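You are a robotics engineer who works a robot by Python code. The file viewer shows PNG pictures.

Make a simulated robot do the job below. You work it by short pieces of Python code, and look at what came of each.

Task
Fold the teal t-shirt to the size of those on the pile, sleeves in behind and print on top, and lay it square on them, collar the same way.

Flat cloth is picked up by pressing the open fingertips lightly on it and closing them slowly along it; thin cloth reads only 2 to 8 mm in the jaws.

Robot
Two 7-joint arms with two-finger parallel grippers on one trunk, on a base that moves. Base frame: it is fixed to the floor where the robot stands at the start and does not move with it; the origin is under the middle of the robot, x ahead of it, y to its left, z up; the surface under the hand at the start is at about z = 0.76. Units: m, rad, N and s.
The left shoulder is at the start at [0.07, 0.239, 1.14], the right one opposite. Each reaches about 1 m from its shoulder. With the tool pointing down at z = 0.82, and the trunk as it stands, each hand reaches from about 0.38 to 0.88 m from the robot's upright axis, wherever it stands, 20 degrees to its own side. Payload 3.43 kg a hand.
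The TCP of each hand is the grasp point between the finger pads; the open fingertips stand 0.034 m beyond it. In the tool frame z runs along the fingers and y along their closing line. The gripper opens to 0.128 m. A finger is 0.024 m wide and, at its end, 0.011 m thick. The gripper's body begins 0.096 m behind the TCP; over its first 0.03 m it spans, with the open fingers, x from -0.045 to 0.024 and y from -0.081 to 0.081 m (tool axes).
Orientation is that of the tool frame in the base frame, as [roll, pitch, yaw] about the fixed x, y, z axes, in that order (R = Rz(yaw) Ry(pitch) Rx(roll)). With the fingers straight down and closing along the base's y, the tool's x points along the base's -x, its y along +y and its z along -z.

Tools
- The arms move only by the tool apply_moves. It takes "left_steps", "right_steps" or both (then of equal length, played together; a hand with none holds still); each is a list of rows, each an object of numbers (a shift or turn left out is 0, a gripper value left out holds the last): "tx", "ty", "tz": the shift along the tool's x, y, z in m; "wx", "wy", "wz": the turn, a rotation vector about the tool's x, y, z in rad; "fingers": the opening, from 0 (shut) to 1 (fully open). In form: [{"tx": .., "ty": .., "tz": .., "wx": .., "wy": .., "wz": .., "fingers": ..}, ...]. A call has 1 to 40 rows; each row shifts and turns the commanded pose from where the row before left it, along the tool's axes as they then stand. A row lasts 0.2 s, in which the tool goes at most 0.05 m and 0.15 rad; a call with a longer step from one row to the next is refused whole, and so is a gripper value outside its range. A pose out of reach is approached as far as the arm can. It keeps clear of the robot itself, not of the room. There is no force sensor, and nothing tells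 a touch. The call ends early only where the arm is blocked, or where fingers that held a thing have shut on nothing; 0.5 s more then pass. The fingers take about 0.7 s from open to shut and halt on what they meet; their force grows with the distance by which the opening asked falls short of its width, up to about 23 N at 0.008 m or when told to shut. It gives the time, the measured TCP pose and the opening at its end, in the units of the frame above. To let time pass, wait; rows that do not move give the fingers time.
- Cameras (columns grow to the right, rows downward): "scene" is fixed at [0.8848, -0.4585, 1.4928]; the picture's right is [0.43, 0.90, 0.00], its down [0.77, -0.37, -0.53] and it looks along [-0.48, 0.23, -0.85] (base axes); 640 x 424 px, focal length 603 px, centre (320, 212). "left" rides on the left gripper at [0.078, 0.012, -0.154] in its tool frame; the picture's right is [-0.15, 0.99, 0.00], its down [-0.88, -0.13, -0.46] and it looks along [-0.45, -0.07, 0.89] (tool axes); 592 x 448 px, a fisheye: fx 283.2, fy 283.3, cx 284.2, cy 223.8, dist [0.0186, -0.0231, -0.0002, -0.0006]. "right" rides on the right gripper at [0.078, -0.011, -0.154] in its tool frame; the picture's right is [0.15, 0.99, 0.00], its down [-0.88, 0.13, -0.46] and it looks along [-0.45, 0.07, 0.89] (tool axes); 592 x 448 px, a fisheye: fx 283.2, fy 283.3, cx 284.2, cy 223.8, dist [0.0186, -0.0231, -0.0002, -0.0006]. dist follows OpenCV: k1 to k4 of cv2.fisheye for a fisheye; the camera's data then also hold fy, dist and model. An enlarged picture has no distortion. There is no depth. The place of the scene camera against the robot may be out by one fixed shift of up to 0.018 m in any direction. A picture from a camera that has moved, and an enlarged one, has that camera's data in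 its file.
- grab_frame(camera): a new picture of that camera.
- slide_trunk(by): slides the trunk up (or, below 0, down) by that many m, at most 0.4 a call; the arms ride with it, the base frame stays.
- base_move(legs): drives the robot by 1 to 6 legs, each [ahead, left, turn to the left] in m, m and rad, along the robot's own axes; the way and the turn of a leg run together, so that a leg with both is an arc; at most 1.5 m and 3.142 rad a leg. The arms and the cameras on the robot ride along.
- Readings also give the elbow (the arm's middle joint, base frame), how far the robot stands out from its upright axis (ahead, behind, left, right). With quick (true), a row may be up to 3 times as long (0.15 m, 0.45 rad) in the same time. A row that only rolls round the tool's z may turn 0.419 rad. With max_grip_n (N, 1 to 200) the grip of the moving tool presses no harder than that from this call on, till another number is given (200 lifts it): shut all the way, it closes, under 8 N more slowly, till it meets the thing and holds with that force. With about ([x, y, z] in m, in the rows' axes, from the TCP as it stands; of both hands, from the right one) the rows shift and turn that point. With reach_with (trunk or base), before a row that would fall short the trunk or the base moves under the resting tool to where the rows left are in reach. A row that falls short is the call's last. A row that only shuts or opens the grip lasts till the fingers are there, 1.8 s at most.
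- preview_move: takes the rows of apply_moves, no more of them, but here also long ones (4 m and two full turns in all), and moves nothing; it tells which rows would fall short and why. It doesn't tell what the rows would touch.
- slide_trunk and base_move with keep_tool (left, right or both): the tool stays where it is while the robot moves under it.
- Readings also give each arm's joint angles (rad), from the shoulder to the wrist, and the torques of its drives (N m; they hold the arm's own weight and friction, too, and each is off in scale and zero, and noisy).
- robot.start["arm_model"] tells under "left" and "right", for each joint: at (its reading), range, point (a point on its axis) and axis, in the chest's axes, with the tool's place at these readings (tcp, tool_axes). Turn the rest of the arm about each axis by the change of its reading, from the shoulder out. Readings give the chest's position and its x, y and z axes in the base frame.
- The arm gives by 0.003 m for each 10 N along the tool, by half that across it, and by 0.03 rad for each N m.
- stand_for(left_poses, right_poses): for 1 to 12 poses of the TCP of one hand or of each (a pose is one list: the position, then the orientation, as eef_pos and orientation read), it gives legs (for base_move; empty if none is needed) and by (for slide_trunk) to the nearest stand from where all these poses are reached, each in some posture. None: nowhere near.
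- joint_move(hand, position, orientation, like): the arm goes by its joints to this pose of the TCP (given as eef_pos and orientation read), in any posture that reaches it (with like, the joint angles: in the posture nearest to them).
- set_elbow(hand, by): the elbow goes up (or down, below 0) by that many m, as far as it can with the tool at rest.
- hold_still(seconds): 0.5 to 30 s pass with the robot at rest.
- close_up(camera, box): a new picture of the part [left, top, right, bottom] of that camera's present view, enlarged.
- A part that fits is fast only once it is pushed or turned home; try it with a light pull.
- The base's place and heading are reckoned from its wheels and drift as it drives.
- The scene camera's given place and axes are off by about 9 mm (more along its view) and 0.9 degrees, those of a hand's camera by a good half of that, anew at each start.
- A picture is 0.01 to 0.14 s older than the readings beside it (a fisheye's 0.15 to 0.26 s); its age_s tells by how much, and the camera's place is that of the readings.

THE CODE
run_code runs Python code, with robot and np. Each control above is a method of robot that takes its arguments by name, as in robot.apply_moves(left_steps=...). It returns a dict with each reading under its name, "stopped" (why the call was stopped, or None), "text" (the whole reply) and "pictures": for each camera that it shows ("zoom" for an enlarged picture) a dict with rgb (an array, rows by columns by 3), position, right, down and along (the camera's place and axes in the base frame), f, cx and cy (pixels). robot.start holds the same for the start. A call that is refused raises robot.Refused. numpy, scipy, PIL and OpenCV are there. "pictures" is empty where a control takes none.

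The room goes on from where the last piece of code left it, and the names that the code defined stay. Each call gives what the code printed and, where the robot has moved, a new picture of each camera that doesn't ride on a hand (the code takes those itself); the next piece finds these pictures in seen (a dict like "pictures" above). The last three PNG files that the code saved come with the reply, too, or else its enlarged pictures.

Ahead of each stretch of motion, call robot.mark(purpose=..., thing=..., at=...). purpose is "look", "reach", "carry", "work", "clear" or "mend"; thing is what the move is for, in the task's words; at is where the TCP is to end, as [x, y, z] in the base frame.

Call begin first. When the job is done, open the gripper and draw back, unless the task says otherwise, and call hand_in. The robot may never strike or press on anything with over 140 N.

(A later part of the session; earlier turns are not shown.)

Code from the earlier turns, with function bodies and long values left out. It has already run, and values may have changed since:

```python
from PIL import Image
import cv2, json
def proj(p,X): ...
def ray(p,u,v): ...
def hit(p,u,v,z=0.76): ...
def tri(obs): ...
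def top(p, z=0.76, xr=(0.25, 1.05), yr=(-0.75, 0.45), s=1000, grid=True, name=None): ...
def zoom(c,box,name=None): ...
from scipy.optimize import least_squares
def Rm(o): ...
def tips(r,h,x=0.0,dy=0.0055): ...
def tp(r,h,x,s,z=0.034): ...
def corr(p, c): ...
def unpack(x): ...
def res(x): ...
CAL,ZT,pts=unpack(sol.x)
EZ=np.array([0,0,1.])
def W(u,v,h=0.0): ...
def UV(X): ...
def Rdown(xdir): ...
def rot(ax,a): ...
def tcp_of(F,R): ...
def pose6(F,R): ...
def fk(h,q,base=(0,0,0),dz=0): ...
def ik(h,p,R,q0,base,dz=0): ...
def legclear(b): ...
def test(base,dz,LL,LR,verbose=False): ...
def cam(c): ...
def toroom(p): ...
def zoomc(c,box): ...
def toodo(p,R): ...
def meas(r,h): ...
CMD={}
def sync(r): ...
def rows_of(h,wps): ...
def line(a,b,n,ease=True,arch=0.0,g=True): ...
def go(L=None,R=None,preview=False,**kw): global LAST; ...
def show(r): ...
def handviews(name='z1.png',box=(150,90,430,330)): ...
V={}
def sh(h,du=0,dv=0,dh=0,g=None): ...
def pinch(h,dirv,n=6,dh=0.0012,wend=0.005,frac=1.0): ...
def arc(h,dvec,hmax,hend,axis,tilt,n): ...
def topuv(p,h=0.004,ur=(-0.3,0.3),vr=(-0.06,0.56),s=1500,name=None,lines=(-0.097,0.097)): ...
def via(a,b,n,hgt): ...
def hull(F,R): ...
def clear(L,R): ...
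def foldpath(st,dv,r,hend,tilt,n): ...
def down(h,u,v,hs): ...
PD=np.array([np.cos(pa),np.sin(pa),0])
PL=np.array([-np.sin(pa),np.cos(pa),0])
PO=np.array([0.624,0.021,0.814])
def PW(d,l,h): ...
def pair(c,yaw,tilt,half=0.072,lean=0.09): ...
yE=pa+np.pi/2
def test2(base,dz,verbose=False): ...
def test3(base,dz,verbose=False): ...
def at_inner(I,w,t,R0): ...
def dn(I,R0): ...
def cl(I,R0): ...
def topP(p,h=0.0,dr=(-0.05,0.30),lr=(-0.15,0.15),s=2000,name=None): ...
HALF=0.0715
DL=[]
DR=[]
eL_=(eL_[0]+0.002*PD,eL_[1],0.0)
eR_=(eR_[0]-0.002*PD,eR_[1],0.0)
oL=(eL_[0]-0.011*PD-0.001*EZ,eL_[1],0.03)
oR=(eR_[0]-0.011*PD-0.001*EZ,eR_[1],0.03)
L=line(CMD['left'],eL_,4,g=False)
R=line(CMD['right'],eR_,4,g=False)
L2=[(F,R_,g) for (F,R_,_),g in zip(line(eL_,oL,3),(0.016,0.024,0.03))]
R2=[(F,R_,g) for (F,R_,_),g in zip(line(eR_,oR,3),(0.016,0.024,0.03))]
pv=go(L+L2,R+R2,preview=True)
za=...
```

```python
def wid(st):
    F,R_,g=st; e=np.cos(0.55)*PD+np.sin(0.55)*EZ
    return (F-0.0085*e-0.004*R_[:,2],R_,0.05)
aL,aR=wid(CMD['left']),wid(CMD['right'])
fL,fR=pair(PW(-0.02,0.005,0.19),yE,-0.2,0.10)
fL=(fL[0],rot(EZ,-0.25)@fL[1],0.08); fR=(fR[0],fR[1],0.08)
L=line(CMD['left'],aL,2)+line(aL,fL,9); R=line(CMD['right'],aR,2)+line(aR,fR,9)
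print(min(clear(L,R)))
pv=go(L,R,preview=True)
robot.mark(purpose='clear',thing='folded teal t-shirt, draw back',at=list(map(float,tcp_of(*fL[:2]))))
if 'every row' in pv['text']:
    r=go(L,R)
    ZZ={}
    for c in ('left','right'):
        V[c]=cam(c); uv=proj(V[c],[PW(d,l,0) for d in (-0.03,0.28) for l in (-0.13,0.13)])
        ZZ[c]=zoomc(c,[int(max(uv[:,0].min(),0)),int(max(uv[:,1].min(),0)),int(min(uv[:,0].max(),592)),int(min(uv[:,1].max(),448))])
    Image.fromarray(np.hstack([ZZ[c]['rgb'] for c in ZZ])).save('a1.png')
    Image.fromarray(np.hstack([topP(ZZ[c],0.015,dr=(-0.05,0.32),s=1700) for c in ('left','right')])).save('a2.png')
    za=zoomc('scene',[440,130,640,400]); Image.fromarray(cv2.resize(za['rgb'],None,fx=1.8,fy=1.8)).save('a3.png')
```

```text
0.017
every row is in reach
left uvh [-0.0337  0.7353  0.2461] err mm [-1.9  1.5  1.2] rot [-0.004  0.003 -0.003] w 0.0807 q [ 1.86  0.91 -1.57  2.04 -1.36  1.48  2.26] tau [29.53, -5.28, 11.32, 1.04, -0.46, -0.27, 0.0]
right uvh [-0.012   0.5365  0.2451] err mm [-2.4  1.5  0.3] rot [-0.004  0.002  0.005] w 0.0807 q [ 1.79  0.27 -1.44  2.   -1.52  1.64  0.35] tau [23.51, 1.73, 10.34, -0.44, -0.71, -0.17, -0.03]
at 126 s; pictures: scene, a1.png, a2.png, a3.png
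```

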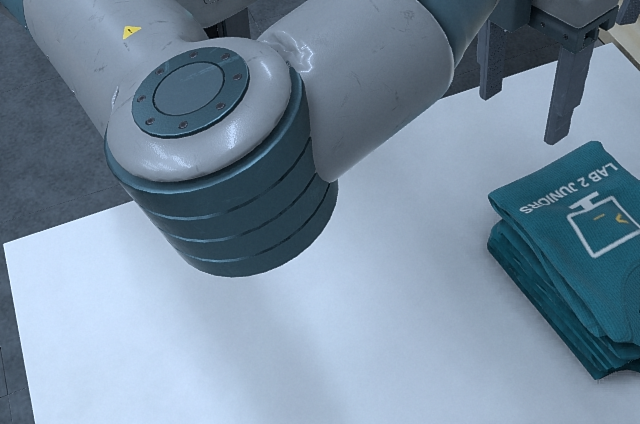

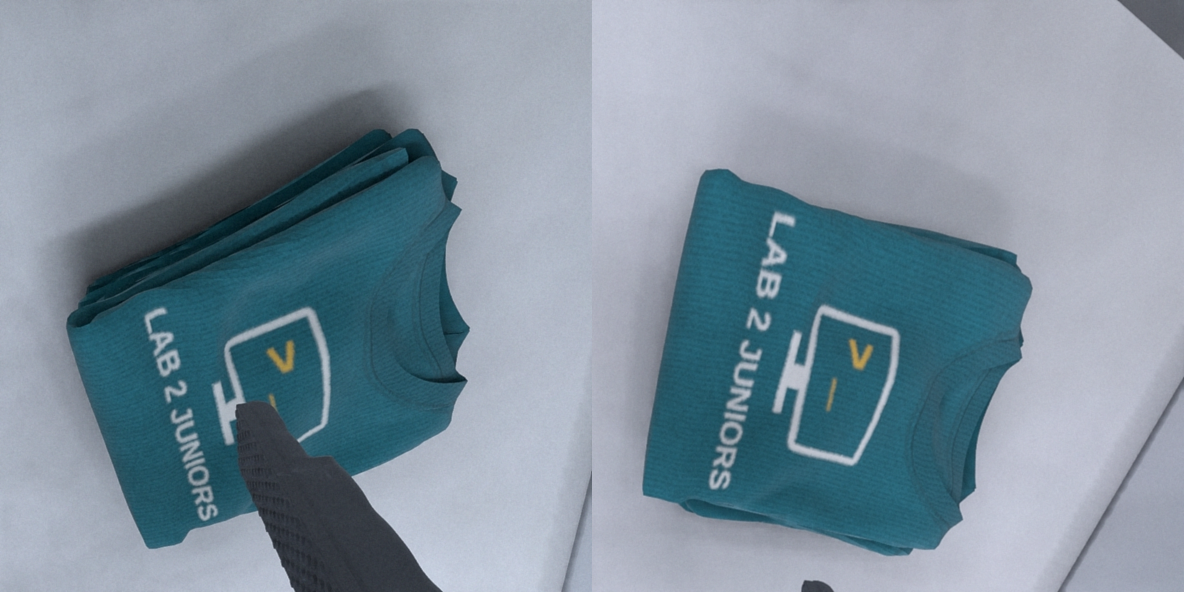

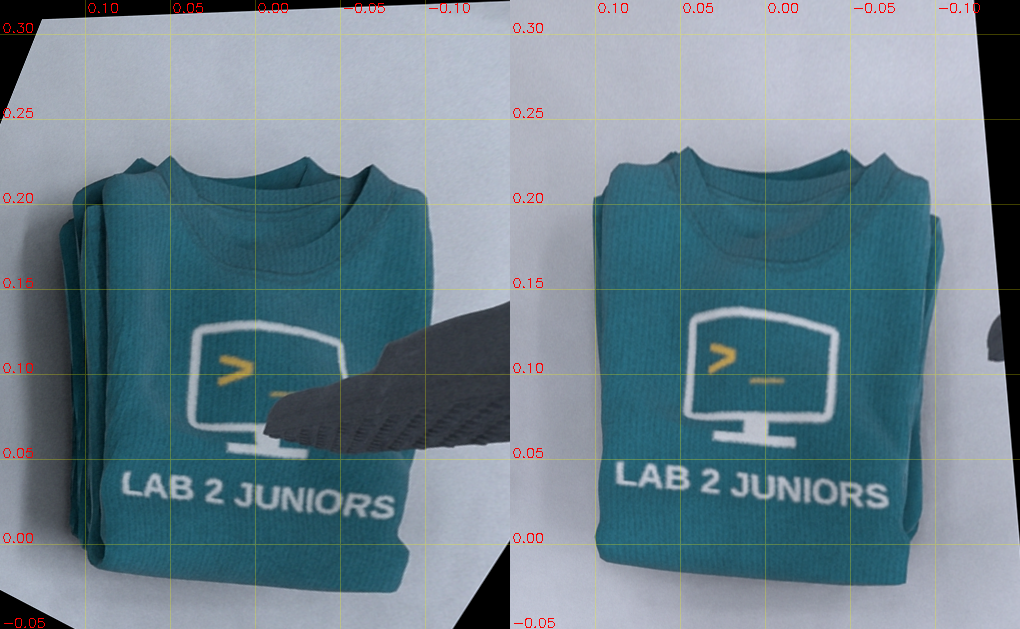

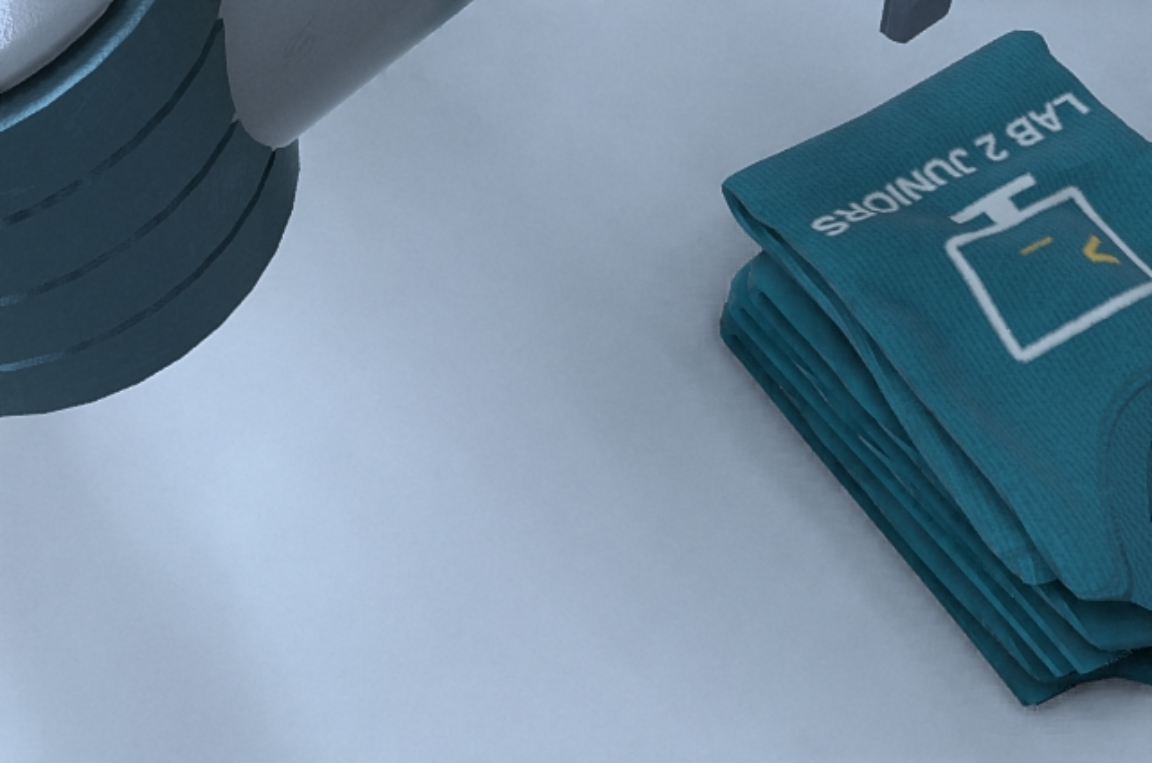

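```python
def PU(X): d=np.asarray(X)-PO; return np.round([d@PD,d@PL,d[2]],4)
l_,r_=ZZ['left'],ZZ['right']
fe={'fold R':[(za,724/1.8,186/1.8),(r_,643-592,495),(l_,149,547)],
'fold L':[(r_,705-592,171),(l_,70,322),(za,1022/1.8,31/1.8)],
'collar R':[(l_,466,381),(r_,963-592,518)],'collar L':[(l_,461,209),(r_,1021-592,359)],
'pile collar R':[(l_,469,329),(r_,975-592,487)],'pile collar L':[(l_,457,178),(r_,1022-592,340)],
'chevron':[(l_,286,372),(r_,859-592,367),(za,1094/1.8,260/1.8)],
'mon TL':[(l_,311,310),(r_,897-592,331)],'mon BL':[(l_,227,348),(r_,820-592,308),(za,1074/1.8,188/1.8)],
'mon TR':[(r_,852-592,462),(za,1022/1.8,358/1.8)],'mon BR':[(r_,791-592,447),(za,948/1.8,240/1.8)],
'L':[(l_,147,315),(r_,773-592,214),(za,1086/1.8,112/1.8)],'S':[(l_,207,514),(r_,720-592,481),(za,828/1.8,228/1.8)]}
for k,o in fe.items():
    X,e=tri(o); print(k,PU(X),np.abs(e).max())
print('pile bottom corners',PU(hit(za,722/1.8,330/1.8,ZT+0.003)),PU(hit(za,1028/1.8,708/1.8,ZT+0.002)))
```

```text
fold R [-0.0253 -0.0823  0.0156] 3.7
fold L [-0.0114  0.0949  0.0229] 3.6
collar R [ 0.2238 -0.0681  0.0185] 4.9
collar L [0.2366 0.046  0.008 ] 4.8
pile collar R [ 0.2446 -0.0451 -0.0043] 4.2
pile collar L [ 0.2435  0.0605 -0.0045] 3.2
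chevron [0.0973 0.0146 0.0385] 5.2
mon TL [0.1224 0.0405 0.0303] 3.1
mon BL [0.0669 0.0422 0.0313] 3.9
mon TR [ 0.1146 -0.0414  0.0309] 1.5
mon BR [ 0.0602 -0.0387  0.0493] 3.1
L [0.0332 0.0825 0.0247] 4.8
S [ 0.0216 -0.0659  0.0297] 5.3
pile bottom corners [ 0.0126 -0.0953 -0.0519] [ 0.2234 -0.105  -0.0529]
at 126 s; pictures: none, as the robot has not moved
```

```python
def rs(x):
    cl_,cs_=corr(l_,np.r_[0,0,0,x[:3]]),corr(za,np.r_[0,0,0,x[3:]]); o2=[]
    for k,o in fe.items():
        if k.startswith('fold'): continue
        X,_=tri([(cl_ if p is l_ else cs_ if p is za else p,u,v) for p,u,v in o])
        for p,u,v in o: o2+=list(proj(cl_ if p is l_ else cs_ if p is za else p,X)-[u,v])
    return np.r_[o2,x/0.004]
s_=least_squares(rs,np.zeros(6),x_scale=0.01,loss='soft_l1'); print(s_.x,np.abs(rs(s_.x)).max())
l2=corr(l_,np.r_[0,0,0,s_.x[:3]]); s2=corr(za,np.r_[0,0,0,s_.x[3:]])
def ortho(p,h,s=2000):
    ds=np.arange(0.26,-0.04,-1/s); ls=np.arange(0.12,-0.12,-1/s)
    uv=proj(p,PW(0,0,h)+ds[:,None,None]*PD+ls[None,:,None]*PL).astype(np.float32)
    g=cv2.remap(p['rgb'].astype(np.float32).mean(2),uv[...,0],uv[...,1],cv2.INTER_LINEAR); g=cv2.GaussianBlur(g,(0,0),1.0)
    return g-cv2.GaussianBlur(g,(0,0),6)
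def ncc(a,b,sg=11):
    G=lambda x:cv2.GaussianBlur(x,(0,0),sg); return G(a*b)/np.sqrt(G(a*a)*G(b*b)+1e-3)
hs=np.arange(-0.01,0.06,0.001); sc=[]
for h in hs:
    a,b,c=ortho(l2,h),ortho(r_,h),ortho(s2,h); sc.append(ncc(a,b)+0.7*ncc(b,c))
sc=np.array(sc); Hm=hs[sc.argmax(0)]; conf=sc.max(0)
for i in range(20,600,40): print(f'{0.26-i/2000:6.3f}',' '.join(f'{Hm[i,j]*1000:4.0f}' if conf[i,j]>0.5 else '   .' for j in range(40,460,40)))
print('l     ',' '.join(f'{(0.12-j/2000)*1000:4.0f}' for j in range(40,460,40)))
```

```text
[ 7.98836447e-04  1.04580475e-02 -8.55463374e-04  8.16809788e-05
  3.10170485e-03 -2.02740528e-03] 5.048086426542795
 0.250    .    .   -4    9   -4   -8   -6   -6   -6    .    .
 0.230    .    .   -2    9    4   -7   -6    .   15   18   16
 0.210    .    .    .    .   11    5   11   47    .   20   24
 0.190    .    .    .    .    .   14    .   29   29    .    .
 0.170   29   29    .   24    .   18    .   29   30    .   19
 0.150   28    .    .    .    .   34   -0   28    .    .   22
 0.130   28   28   26   29   42   43   40   35    .    .   25
 0.110   26    .   27   29   41   44   40   32   31    .    .
 0.090    7    .   27   29   38   46    .    .    .    .    .
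 0.070    .    .   29   29   38   41    .   45    .   29    .
 0.050    .   31   29   28   41   40   37    .   10   15   17
 0.030   31   31   29   29   29   30   29   30   32   31   13
 0.010    .   34   33   32   32   31   29   29   32    .    .
-0.010   17   31   26   22   19   17   17   19   22   24   24
-0.030    .   28   24   21   19   17   17   19   21   19    .
l       100   80   60   40   20    0  -20  -40  -60  -80 -100
at 126 s; pictures: none, as the robot has not moved
```

```python
pL,pR=pair(PW(-0.052,0.004,0.009),yE,0.0,0.069,0.13); pL=(pL[0],pL[1],0.0); pR=(pR[0],pR[1],0.0)
mL=(pL[0]+EZ*0.045-PD*0.004,pL[1],0.0); mR=(pR[0]+EZ*0.045-PD*0.004,pR[1],0.0)
qL=(pL[0]+PD*0.044,pL[1],0.0); qR=(pR[0]+PD*0.045,pR[1],0.0)
L=line(CMD['left'],mL,6,ease=False)+line(mL,pL,3,ease=False,g=False); R=line(CMD['right'],mR,6,ease=False)+line(mR,pR,3,ease=False,g=False)
L2=line(pL,qL,7,g=False); R2=line(pR,qR,7,g=False)
print(min(clear(L+L2,R+R2)))
pv=go(L+L2,R+R2,preview=True)
robot.mark(purpose='work',thing='folded teal t-shirt, push it square on the pile',at=list(map(float,tcp_of(*qL[:2]))))
if 'every row' in pv['text']:
    r=go(L+L2,R+R2)
    handviews('a1.png',box=(140,40,590,330))
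    Image.fromarray(np.hstack([topP(V[c],0.02,dr=(-0.05,0.32),s=1700) for c in ('left','right')])).save('a2.png')
    za=zoomc('scene',[440,130,640,400]); Image.fromarray(cv2.resize(za['rgb'],None,fx=1.8,fy=1.8)).save('a3.png')
```

```text
0.028
every row is in reach
left uvh [-0.0189  0.7042  0.0651] err mm [-2.5  0.8  1.2] rot [-0.001  0.001 -0.002] w 0.0 q [ 1.6   0.77 -1.73  1.94 -1.53  1.32  2.52] tau [33.75, -2.38, 11.31, 2.17, -0.4, -0.2, -0.06]
right uvh [-0.0027  0.5682  0.0637] err mm [-2.7  1.9 -0.1] rot [-0.001 -0.002  0.001] w 0.0 q [ 1.48  0.26 -1.59  1.84 -1.7   1.42  0.21] tau [26.4, 0.12, 10.43, 1.96, -0.64, -0.26, -0.05]
at 130 s; pictures: scene, a2.png, a3.png
```

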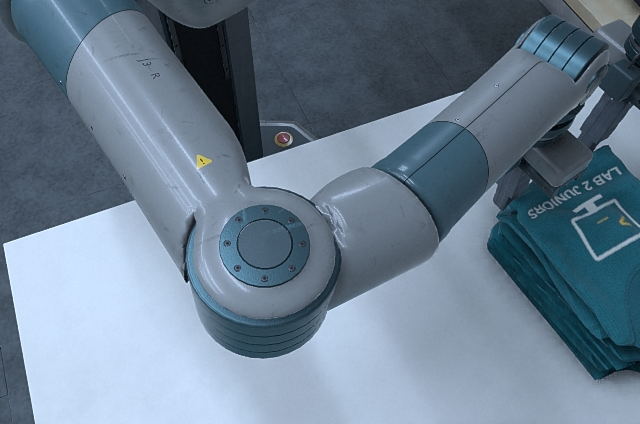

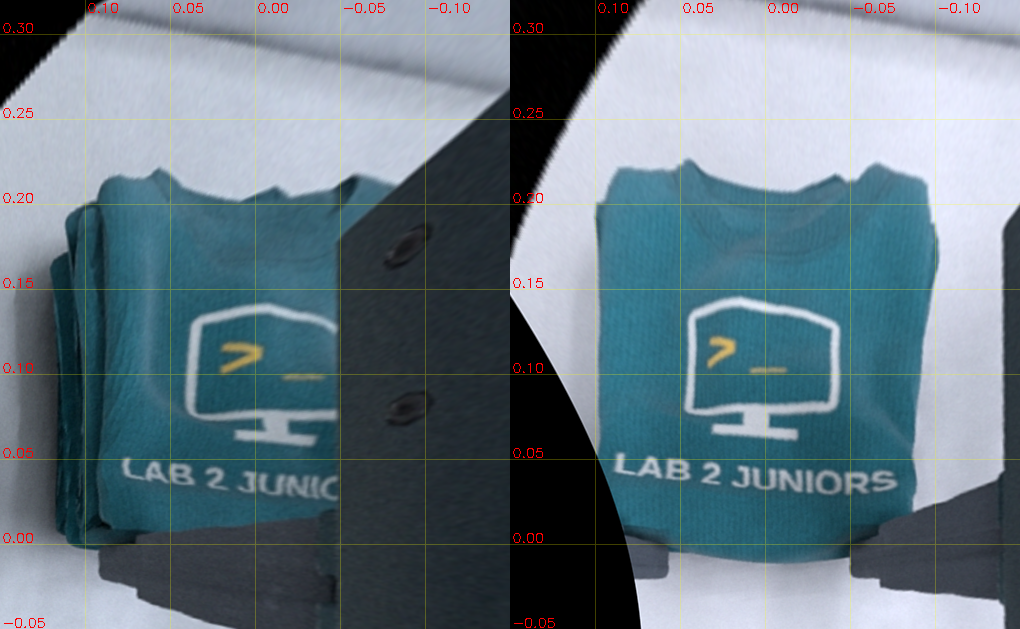

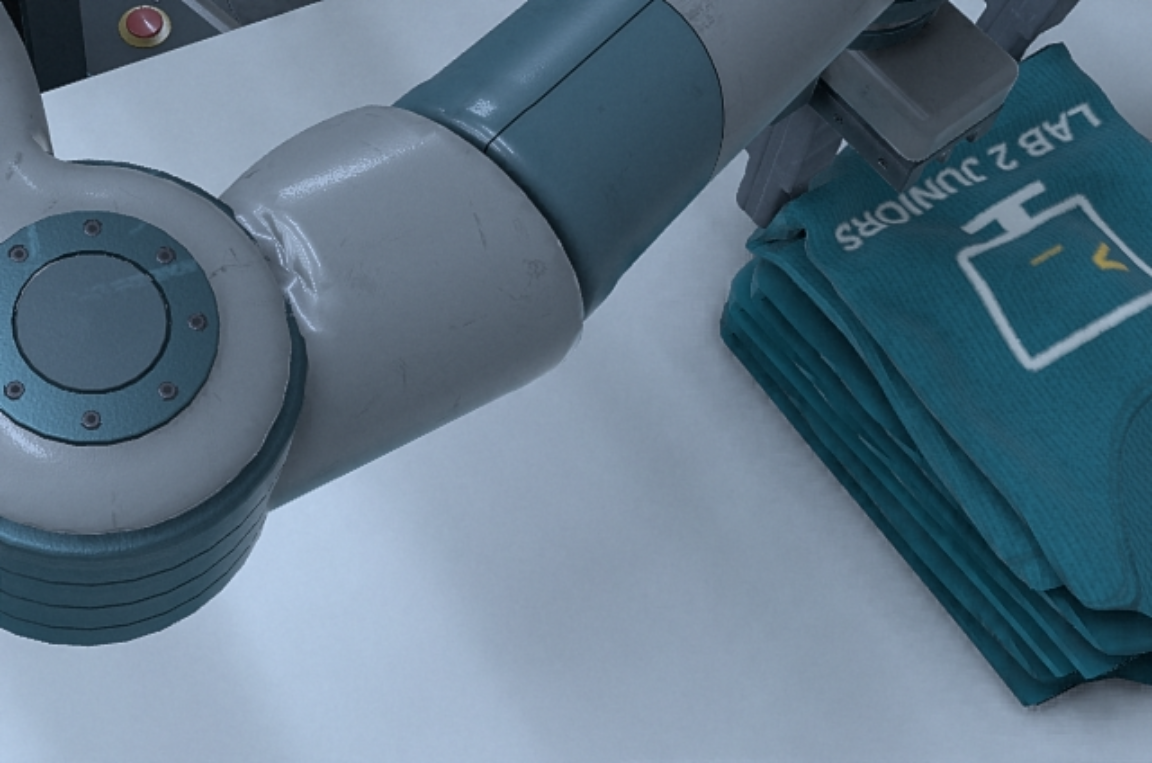

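```python
q2L=(qL[0]+PD*0.007+EZ*0.002,qL[1],0.0); q2R=(qR[0]+PD*0.009+EZ*0.002,qR[1],0.0)
bL=(qL[0]-PD*0.028+EZ*0.012,qL[1],0.0); bR=(qR[0]-PD*0.028+EZ*0.012,qR[1],0.0)
uL,uR=pair(PW(-0.02,0.02,0.15),yE,-0.1,0.10,0.09); uL=(uL[0],rot(EZ,-0.25)@uL[1],0.04); uR=(uR[0],uR[1],0.04)
L=line(CMD['left'],q2L,3,g=False); R=line(CMD['right'],q2R,3,g=False)
L2=line(q2L,bL,3,g=False)+line(bL,uL,6); R2=line(q2R,bR,3,g=False)+line(bR,uR,6)
pv=go(L+L2,R+R2,preview=True)
def survey():
    global za
    for c in ('left','right'):
        V[c]=cam(c); uv=proj(V[c],[PW(d,l,0) for d in (-0.03,0.28) for l in (-0.13,0.13)])
        ZZ[c]=zoomc(c,[int(max(uv[:,0].min(),0)),int(max(uv[:,1].min(),0)),int(min(uv[:,0].max(),592)),int(min(uv[:,1].max(),448))])
    Image.fromarray(np.hstack([ZZ[c]['rgb'] for c in ZZ])).save('a1.png')
    Image.fromarray(np.hstack([topP(ZZ[c],0.018,dr=(-0.05,0.32),s=1700) for c in ('left','right')])).save('a2.png')
    za=zoomc('scene',[440,130,640,400]); Image.fromarray(cv2.resize(za['rgb'],None,fx=1.8,fy=1.8)).save('a3.png')
if 'every row' in pv['text']:
    r=go(L,R)
    robot.mark(purpose='clear',thing='folded teal t-shirt, draw back',at=list(map(float,tcp_of(*uL[:2]))))
    r=go(L2,R2); survey()
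```

```text
every row is in reach
left uvh [-0.0114  0.7053  0.0671] err mm [-2.   1.2  1.2] rot [-0.001  0.001 -0.002] w 0.0 q [ 1.6   0.76 -1.73  1.91 -1.52  1.33  2.51] tau [34.37, -2.98, 11.18, 2.13, -0.42, -0.23, 0.02]
right uvh [0.0062 0.5692 0.066 ] err mm [-2.8  1.9  0.2] rot [-0.001 -0.002  0.001] w 0.0 q [ 1.49  0.26 -1.59  1.82 -1.69  1.42  0.18] tau [26.29, 0.88, 10.47, 0.91, -0.55, -0.15, -0.06]
left uvh [-0.0357  0.7497  0.2055] err mm [-2.1  1.   0.6] rot [-0.001  0.006  0.002] w 0.0398 q [ 1.81  0.89 -1.63  1.99 -1.37  1.5   2.22] tau [31.34, -4.32, 11.07, 1.69, -0.17, -0.18, -0.06]
right uvh [-0.0133  0.5519  0.2042] err mm [-2.1  1.9 -0.7] rot [0.002 0.001 0.001] w 0.04 q [ 1.7   0.26 -1.47  1.93 -1.53  1.6   0.31] tau [24.66, 0.45, 10.69, 0.15, -0.42, -0.13, -0.17]
at 133 s; pictures: scene, a1.png, a2.png, a3.png
```

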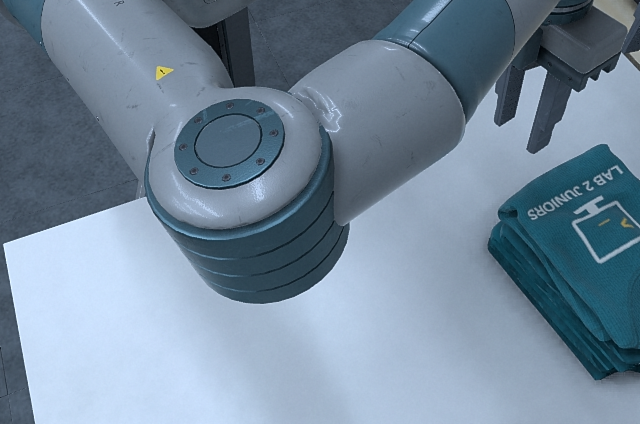

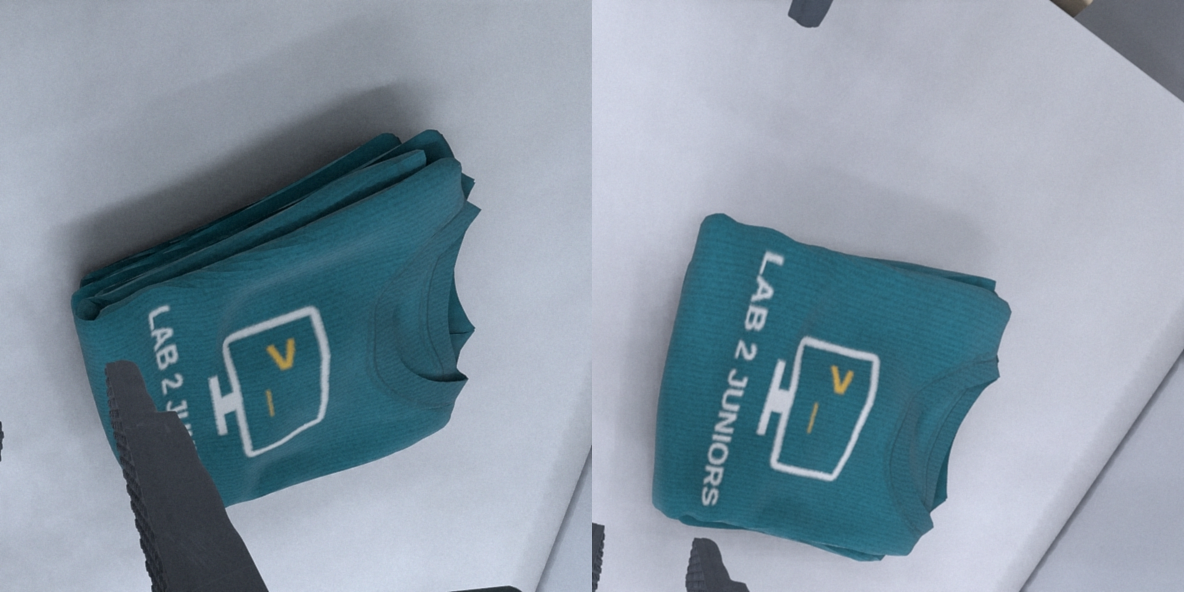

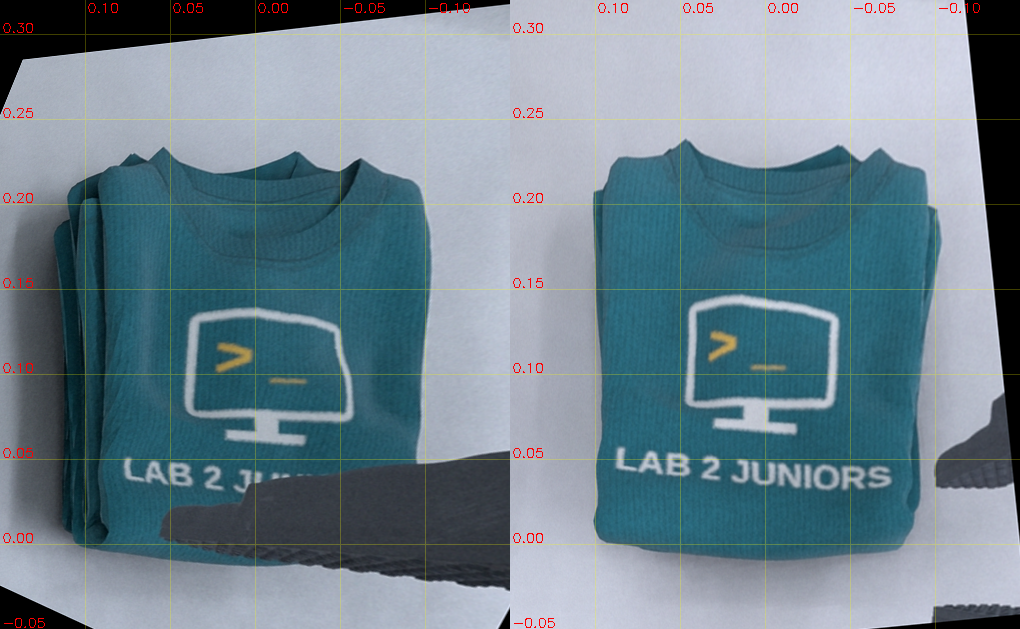

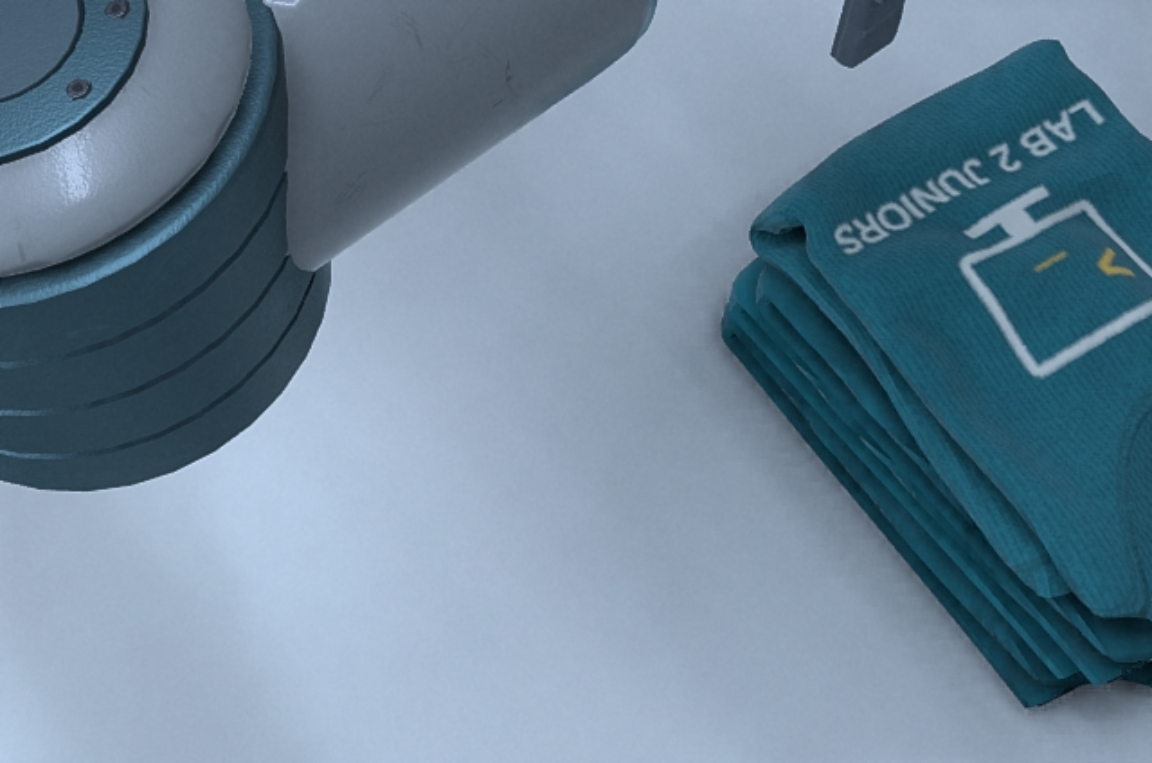

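```python
def hmap():
    l2=corr(ZZ['left'],np.r_[0,0,0,s_.x[:3]]); s2=corr(za,np.r_[0,0,0,s_.x[3:]]); sc=[]
    hs=np.arange(-0.01,0.065,0.001)
    for h in hs:
        a,b,c=ortho(l2,h),ortho(ZZ['right'],h),ortho(s2,h); sc.append(ncc(a,b)+0.7*ncc(b,c))
    sc=np.array(sc); Hm=hs[sc.argmax(0)]; conf=sc.max(0)
    for i in range(20,600,40): print(f'{0.26-i/2000:6.3f}',' '.join(f'{Hm[i,j]*1000:4.0f}' if conf[i,j]>0.45 else '   .' for j in range(40,460,40)))
    print('l     ',' '.join(f'{(0.12-j/2000)*1000:4.0f}' for j in range(40,460,40)))
hmap()
```

```text
0.250    .    .   11    8    4   -7   -7   -6   13   13    .
 0.230    .    .    .    9    5   -5   -5   41   13   16   21
 0.210    .    .    .    .   10   10   13   42    .   20   25
 0.190   28    .    .   24    .   18    .    .   30    .   22
 0.170   27   26    .   23    .   30   -7   30   30    .   22
 0.150   28   27    .   29   36   29   18   22    .    .   25
 0.130   27   64   28   28   43   43   40   32   30   27   27
 0.110   25    .   26   28   39   42   40   33   31   27   27
 0.090    6    .   26   27   38   46   40   39    .   28   28
 0.070    7    .    .   36   40   41   43   41    .   28   29
 0.050   34   32   29   28   28   41   38    .    .   27   14
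 0.030   37   32   30   29   29    9    .    .    .    .    .
 0.010    5   35   28    .    .    .    .    .    .    .    .
-0.010    6   35   27   27   25   24   25   27    .    .    .
-0.030    .    .    .    .    .    .    .    .    .    .    .
l       100   80   60   40   20    0  -20  -40  -60  -80 -100
at 133 s; pictures: none, as the robot has not moved
```

```python
RP=Rdown(PL)
h1=(PW(0.092,0.0,0.065),RP,0.036); h2=(PW(0.092,0.0,0.024),RP,0.036)
fL=(PW(-0.03,0.15,0.19),CMD['left'][1],0.08)
R=line(CMD['right'],h1,6,ease=False,arch=0.01)+line(h1,h2,4,ease=False,g=False); L=line(CMD['left'],fL,10)
print(min(clear(L,R)))
pv=go(L,R,preview=True)
robot.mark(purpose='work',thing='folded teal t-shirt, pat it flat',at=list(map(float,tcp_of(*h2[:2]))))
if 'every row' in pv['text']:
    r=go(L,R)
    print(PU(meas(r,'right')[0]))
```

```text
0.029
every row is in reach
left uvh [-0.0493  0.7791  0.2453] err mm [-2.5  1.7  0.4] rot [-0.002 -0.004  0.003] w 0.081 q [ 1.87  0.95 -1.59  1.96 -1.31  1.57  2.15] tau [30.07, -5.55, 10.54, 1.15, -0.28, -0.27, 0.02]
right uvh [0.0884 0.644  0.0792] err mm [-2.8  2.   0.3] rot [-0.002 -0.004  0.005] w 0.037 q [ 1.53  0.02 -1.59  1.26 -1.61  1.54 -0.12] tau [27.76, 0.64, 9.38, 2.09, -0.33, -0.08, -0.09]
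[0.0895 0.0023 0.0243]
at 136 s; pictures: scene
```

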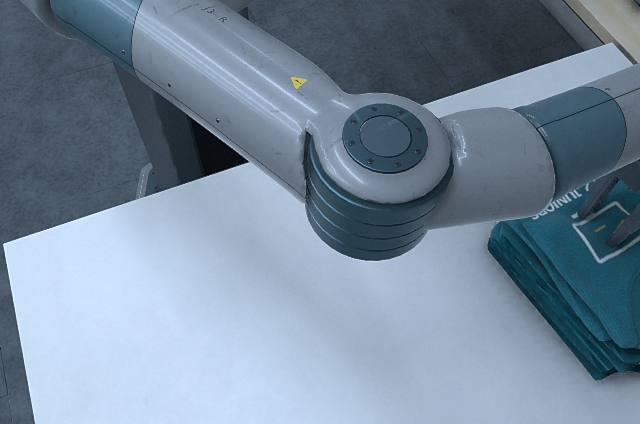

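```python
h3=(PW(0.092,0.0,0.018),RP,0.036)
r=go(None,line(CMD['right'],h3,2,ease=False,g=False)); print(PU(meas(r,'right')[0]))
up=(PW(0.088,-0.004,0.07),RP,0.036); fR=(PW(-0.02,-0.10,0.19),rot(PL,-0.15)@rot(np.cross(EZ,PL),-0.09)@RP,0.08)
R=line(h3,up,3,ease=False,g=False)+line(up,fR,7)
robot.mark(purpose='clear',thing='folded teal t-shirt, draw back',at=list(map(float,tcp_of(*fR[:2]))))
r=go(None,R); survey(); hmap()
```

```text
left uvh [-0.0494  0.7789  0.2455] err mm [-2.6  1.5  0.6] rot [-0.002 -0.004  0.003] w 0.081 q [ 1.87  0.95 -1.59  1.96 -1.31  1.57  2.15] tau [29.15, -6.26, 11.29, 1.21, -0.28, -0.22, 0.02]
right uvh [0.0887 0.6444 0.0751] err mm [-2.5  2.4  2.2] rot [-0.002 -0.002  0.005] w 0.0368 q [ 1.53  0.01 -1.6   1.26 -1.61  1.53 -0.13] tau [26.49, -0.44, 8.48, 1.47, -0.47, -0.24, -0.13]
[0.0898 0.0027 0.0202]
left uvh [-0.0488  0.779   0.2455] err mm [-2.   1.6  0.6] rot [-0.002 -0.004  0.003] w 0.081 q [ 1.87  0.95 -1.59  1.96 -1.31  1.57  2.15] tau [29.39, -6.18, 10.83, 1.0, -0.29, -0.23, -0.04]
right uvh [-0.0117  0.5325  0.2448] err mm [-2.7  2.4 -0.1] rot [-0.002 -0.003  0.001] w 0.0803 q [ 1.78  0.29 -1.44  1.98 -1.48  1.63  0.33] tau [23.65, 1.1, 9.95, -1.16, -0.44, -0.04, -0.12]
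 0.250    .    .   -7    8    4  -10  -10  -10   10   12    .
 0.230    .    .    .    9    7  -10   -9   38   10   16   21
 0.210    .    .    .   17   12    8    9   39   41   19   22
 0.190   26    .    .   22    .   16    .    .   28    .   20
 0.170   25   25    .    .    .  -10   27   28   29    .   20
 0.150   26   26    .   26   24   -3   15   26   30    .   22
 0.130   25   62   26   26   38   36   36   32   29    .   24
 0.110   -7    .   26   27   30   35   35   33   31    .    .
 0.090    4    .   25   25   34   38   38   39    .    .    .
 0.070    5    .   -6   33   35   36   36   38    .    .    .
 0.050   34   32   28   33   35   -4   33   31    .   30    .
 0.030   37   32   -1   -7    .    .   29   28   31    .    .
 0.010   39   37   27   32    .    .   32   33    5    .   31
-0.010    6   33   26   25   23   -0    7    7    4    6    .
-0.030    .    .    .    .    .    .   23    .    .    .    .
l       100   80   60   40   20    0  -20  -40  -60  -80 -100
at 139 s; pictures: scene, a1.png, a2.png, a3.png
```

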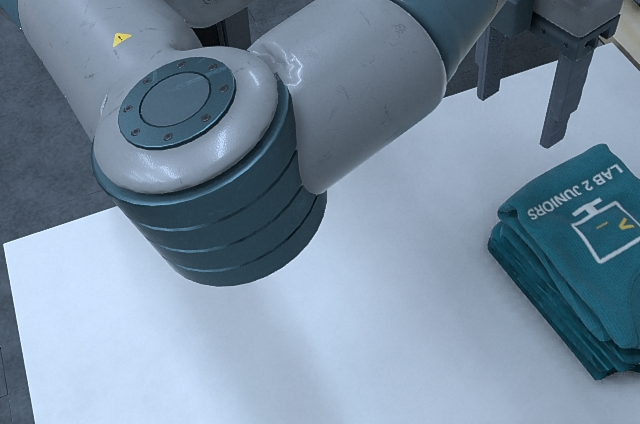

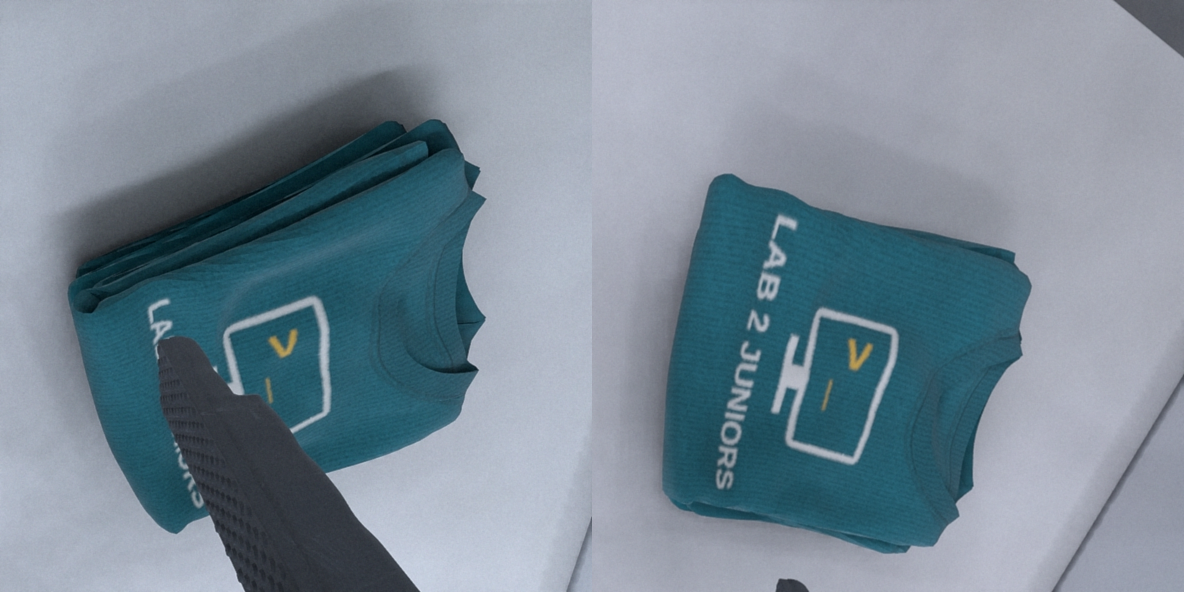

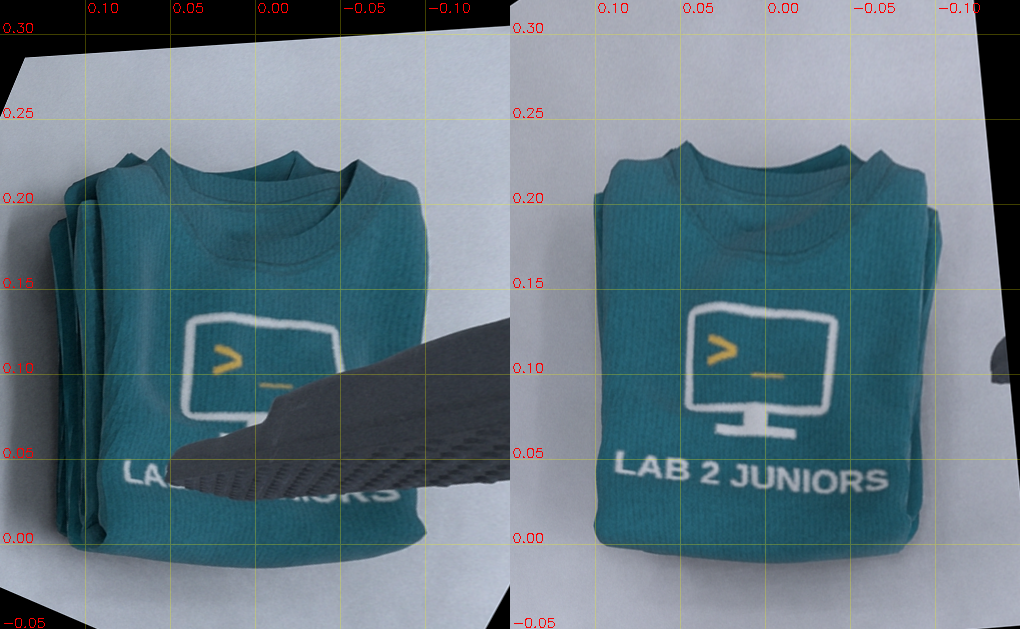

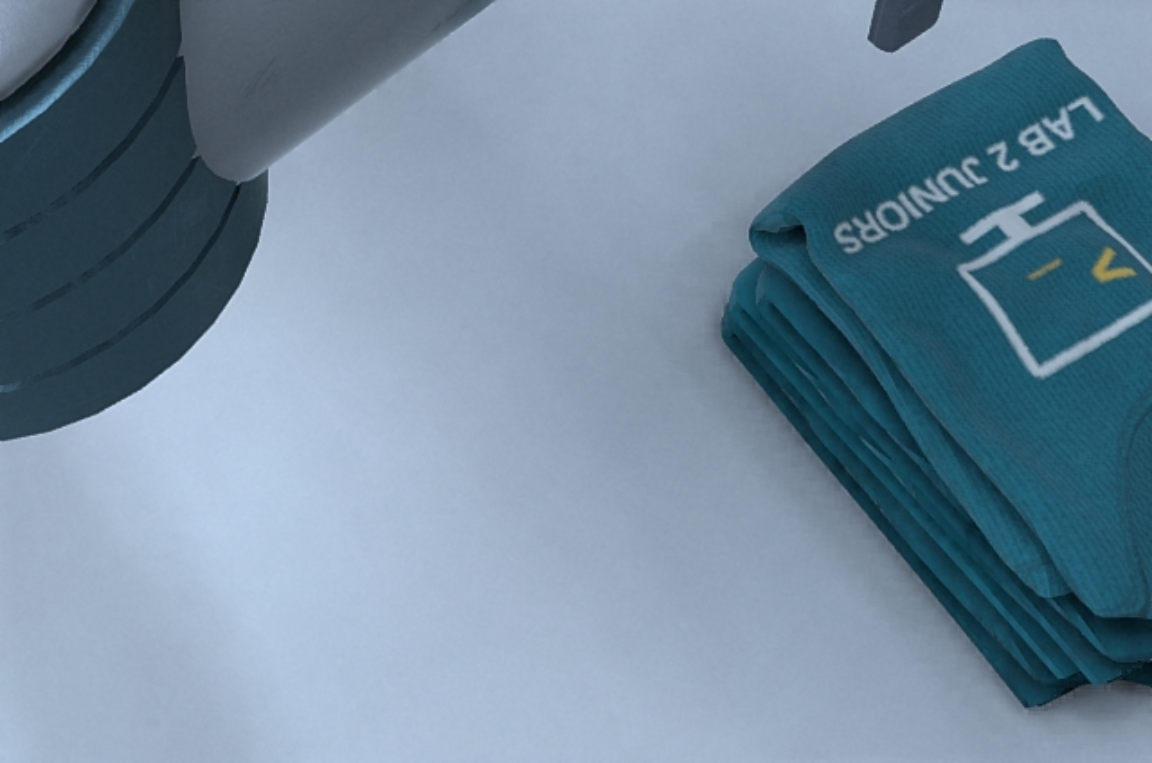

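Request:
hand_in()

```text
Handed in.
```

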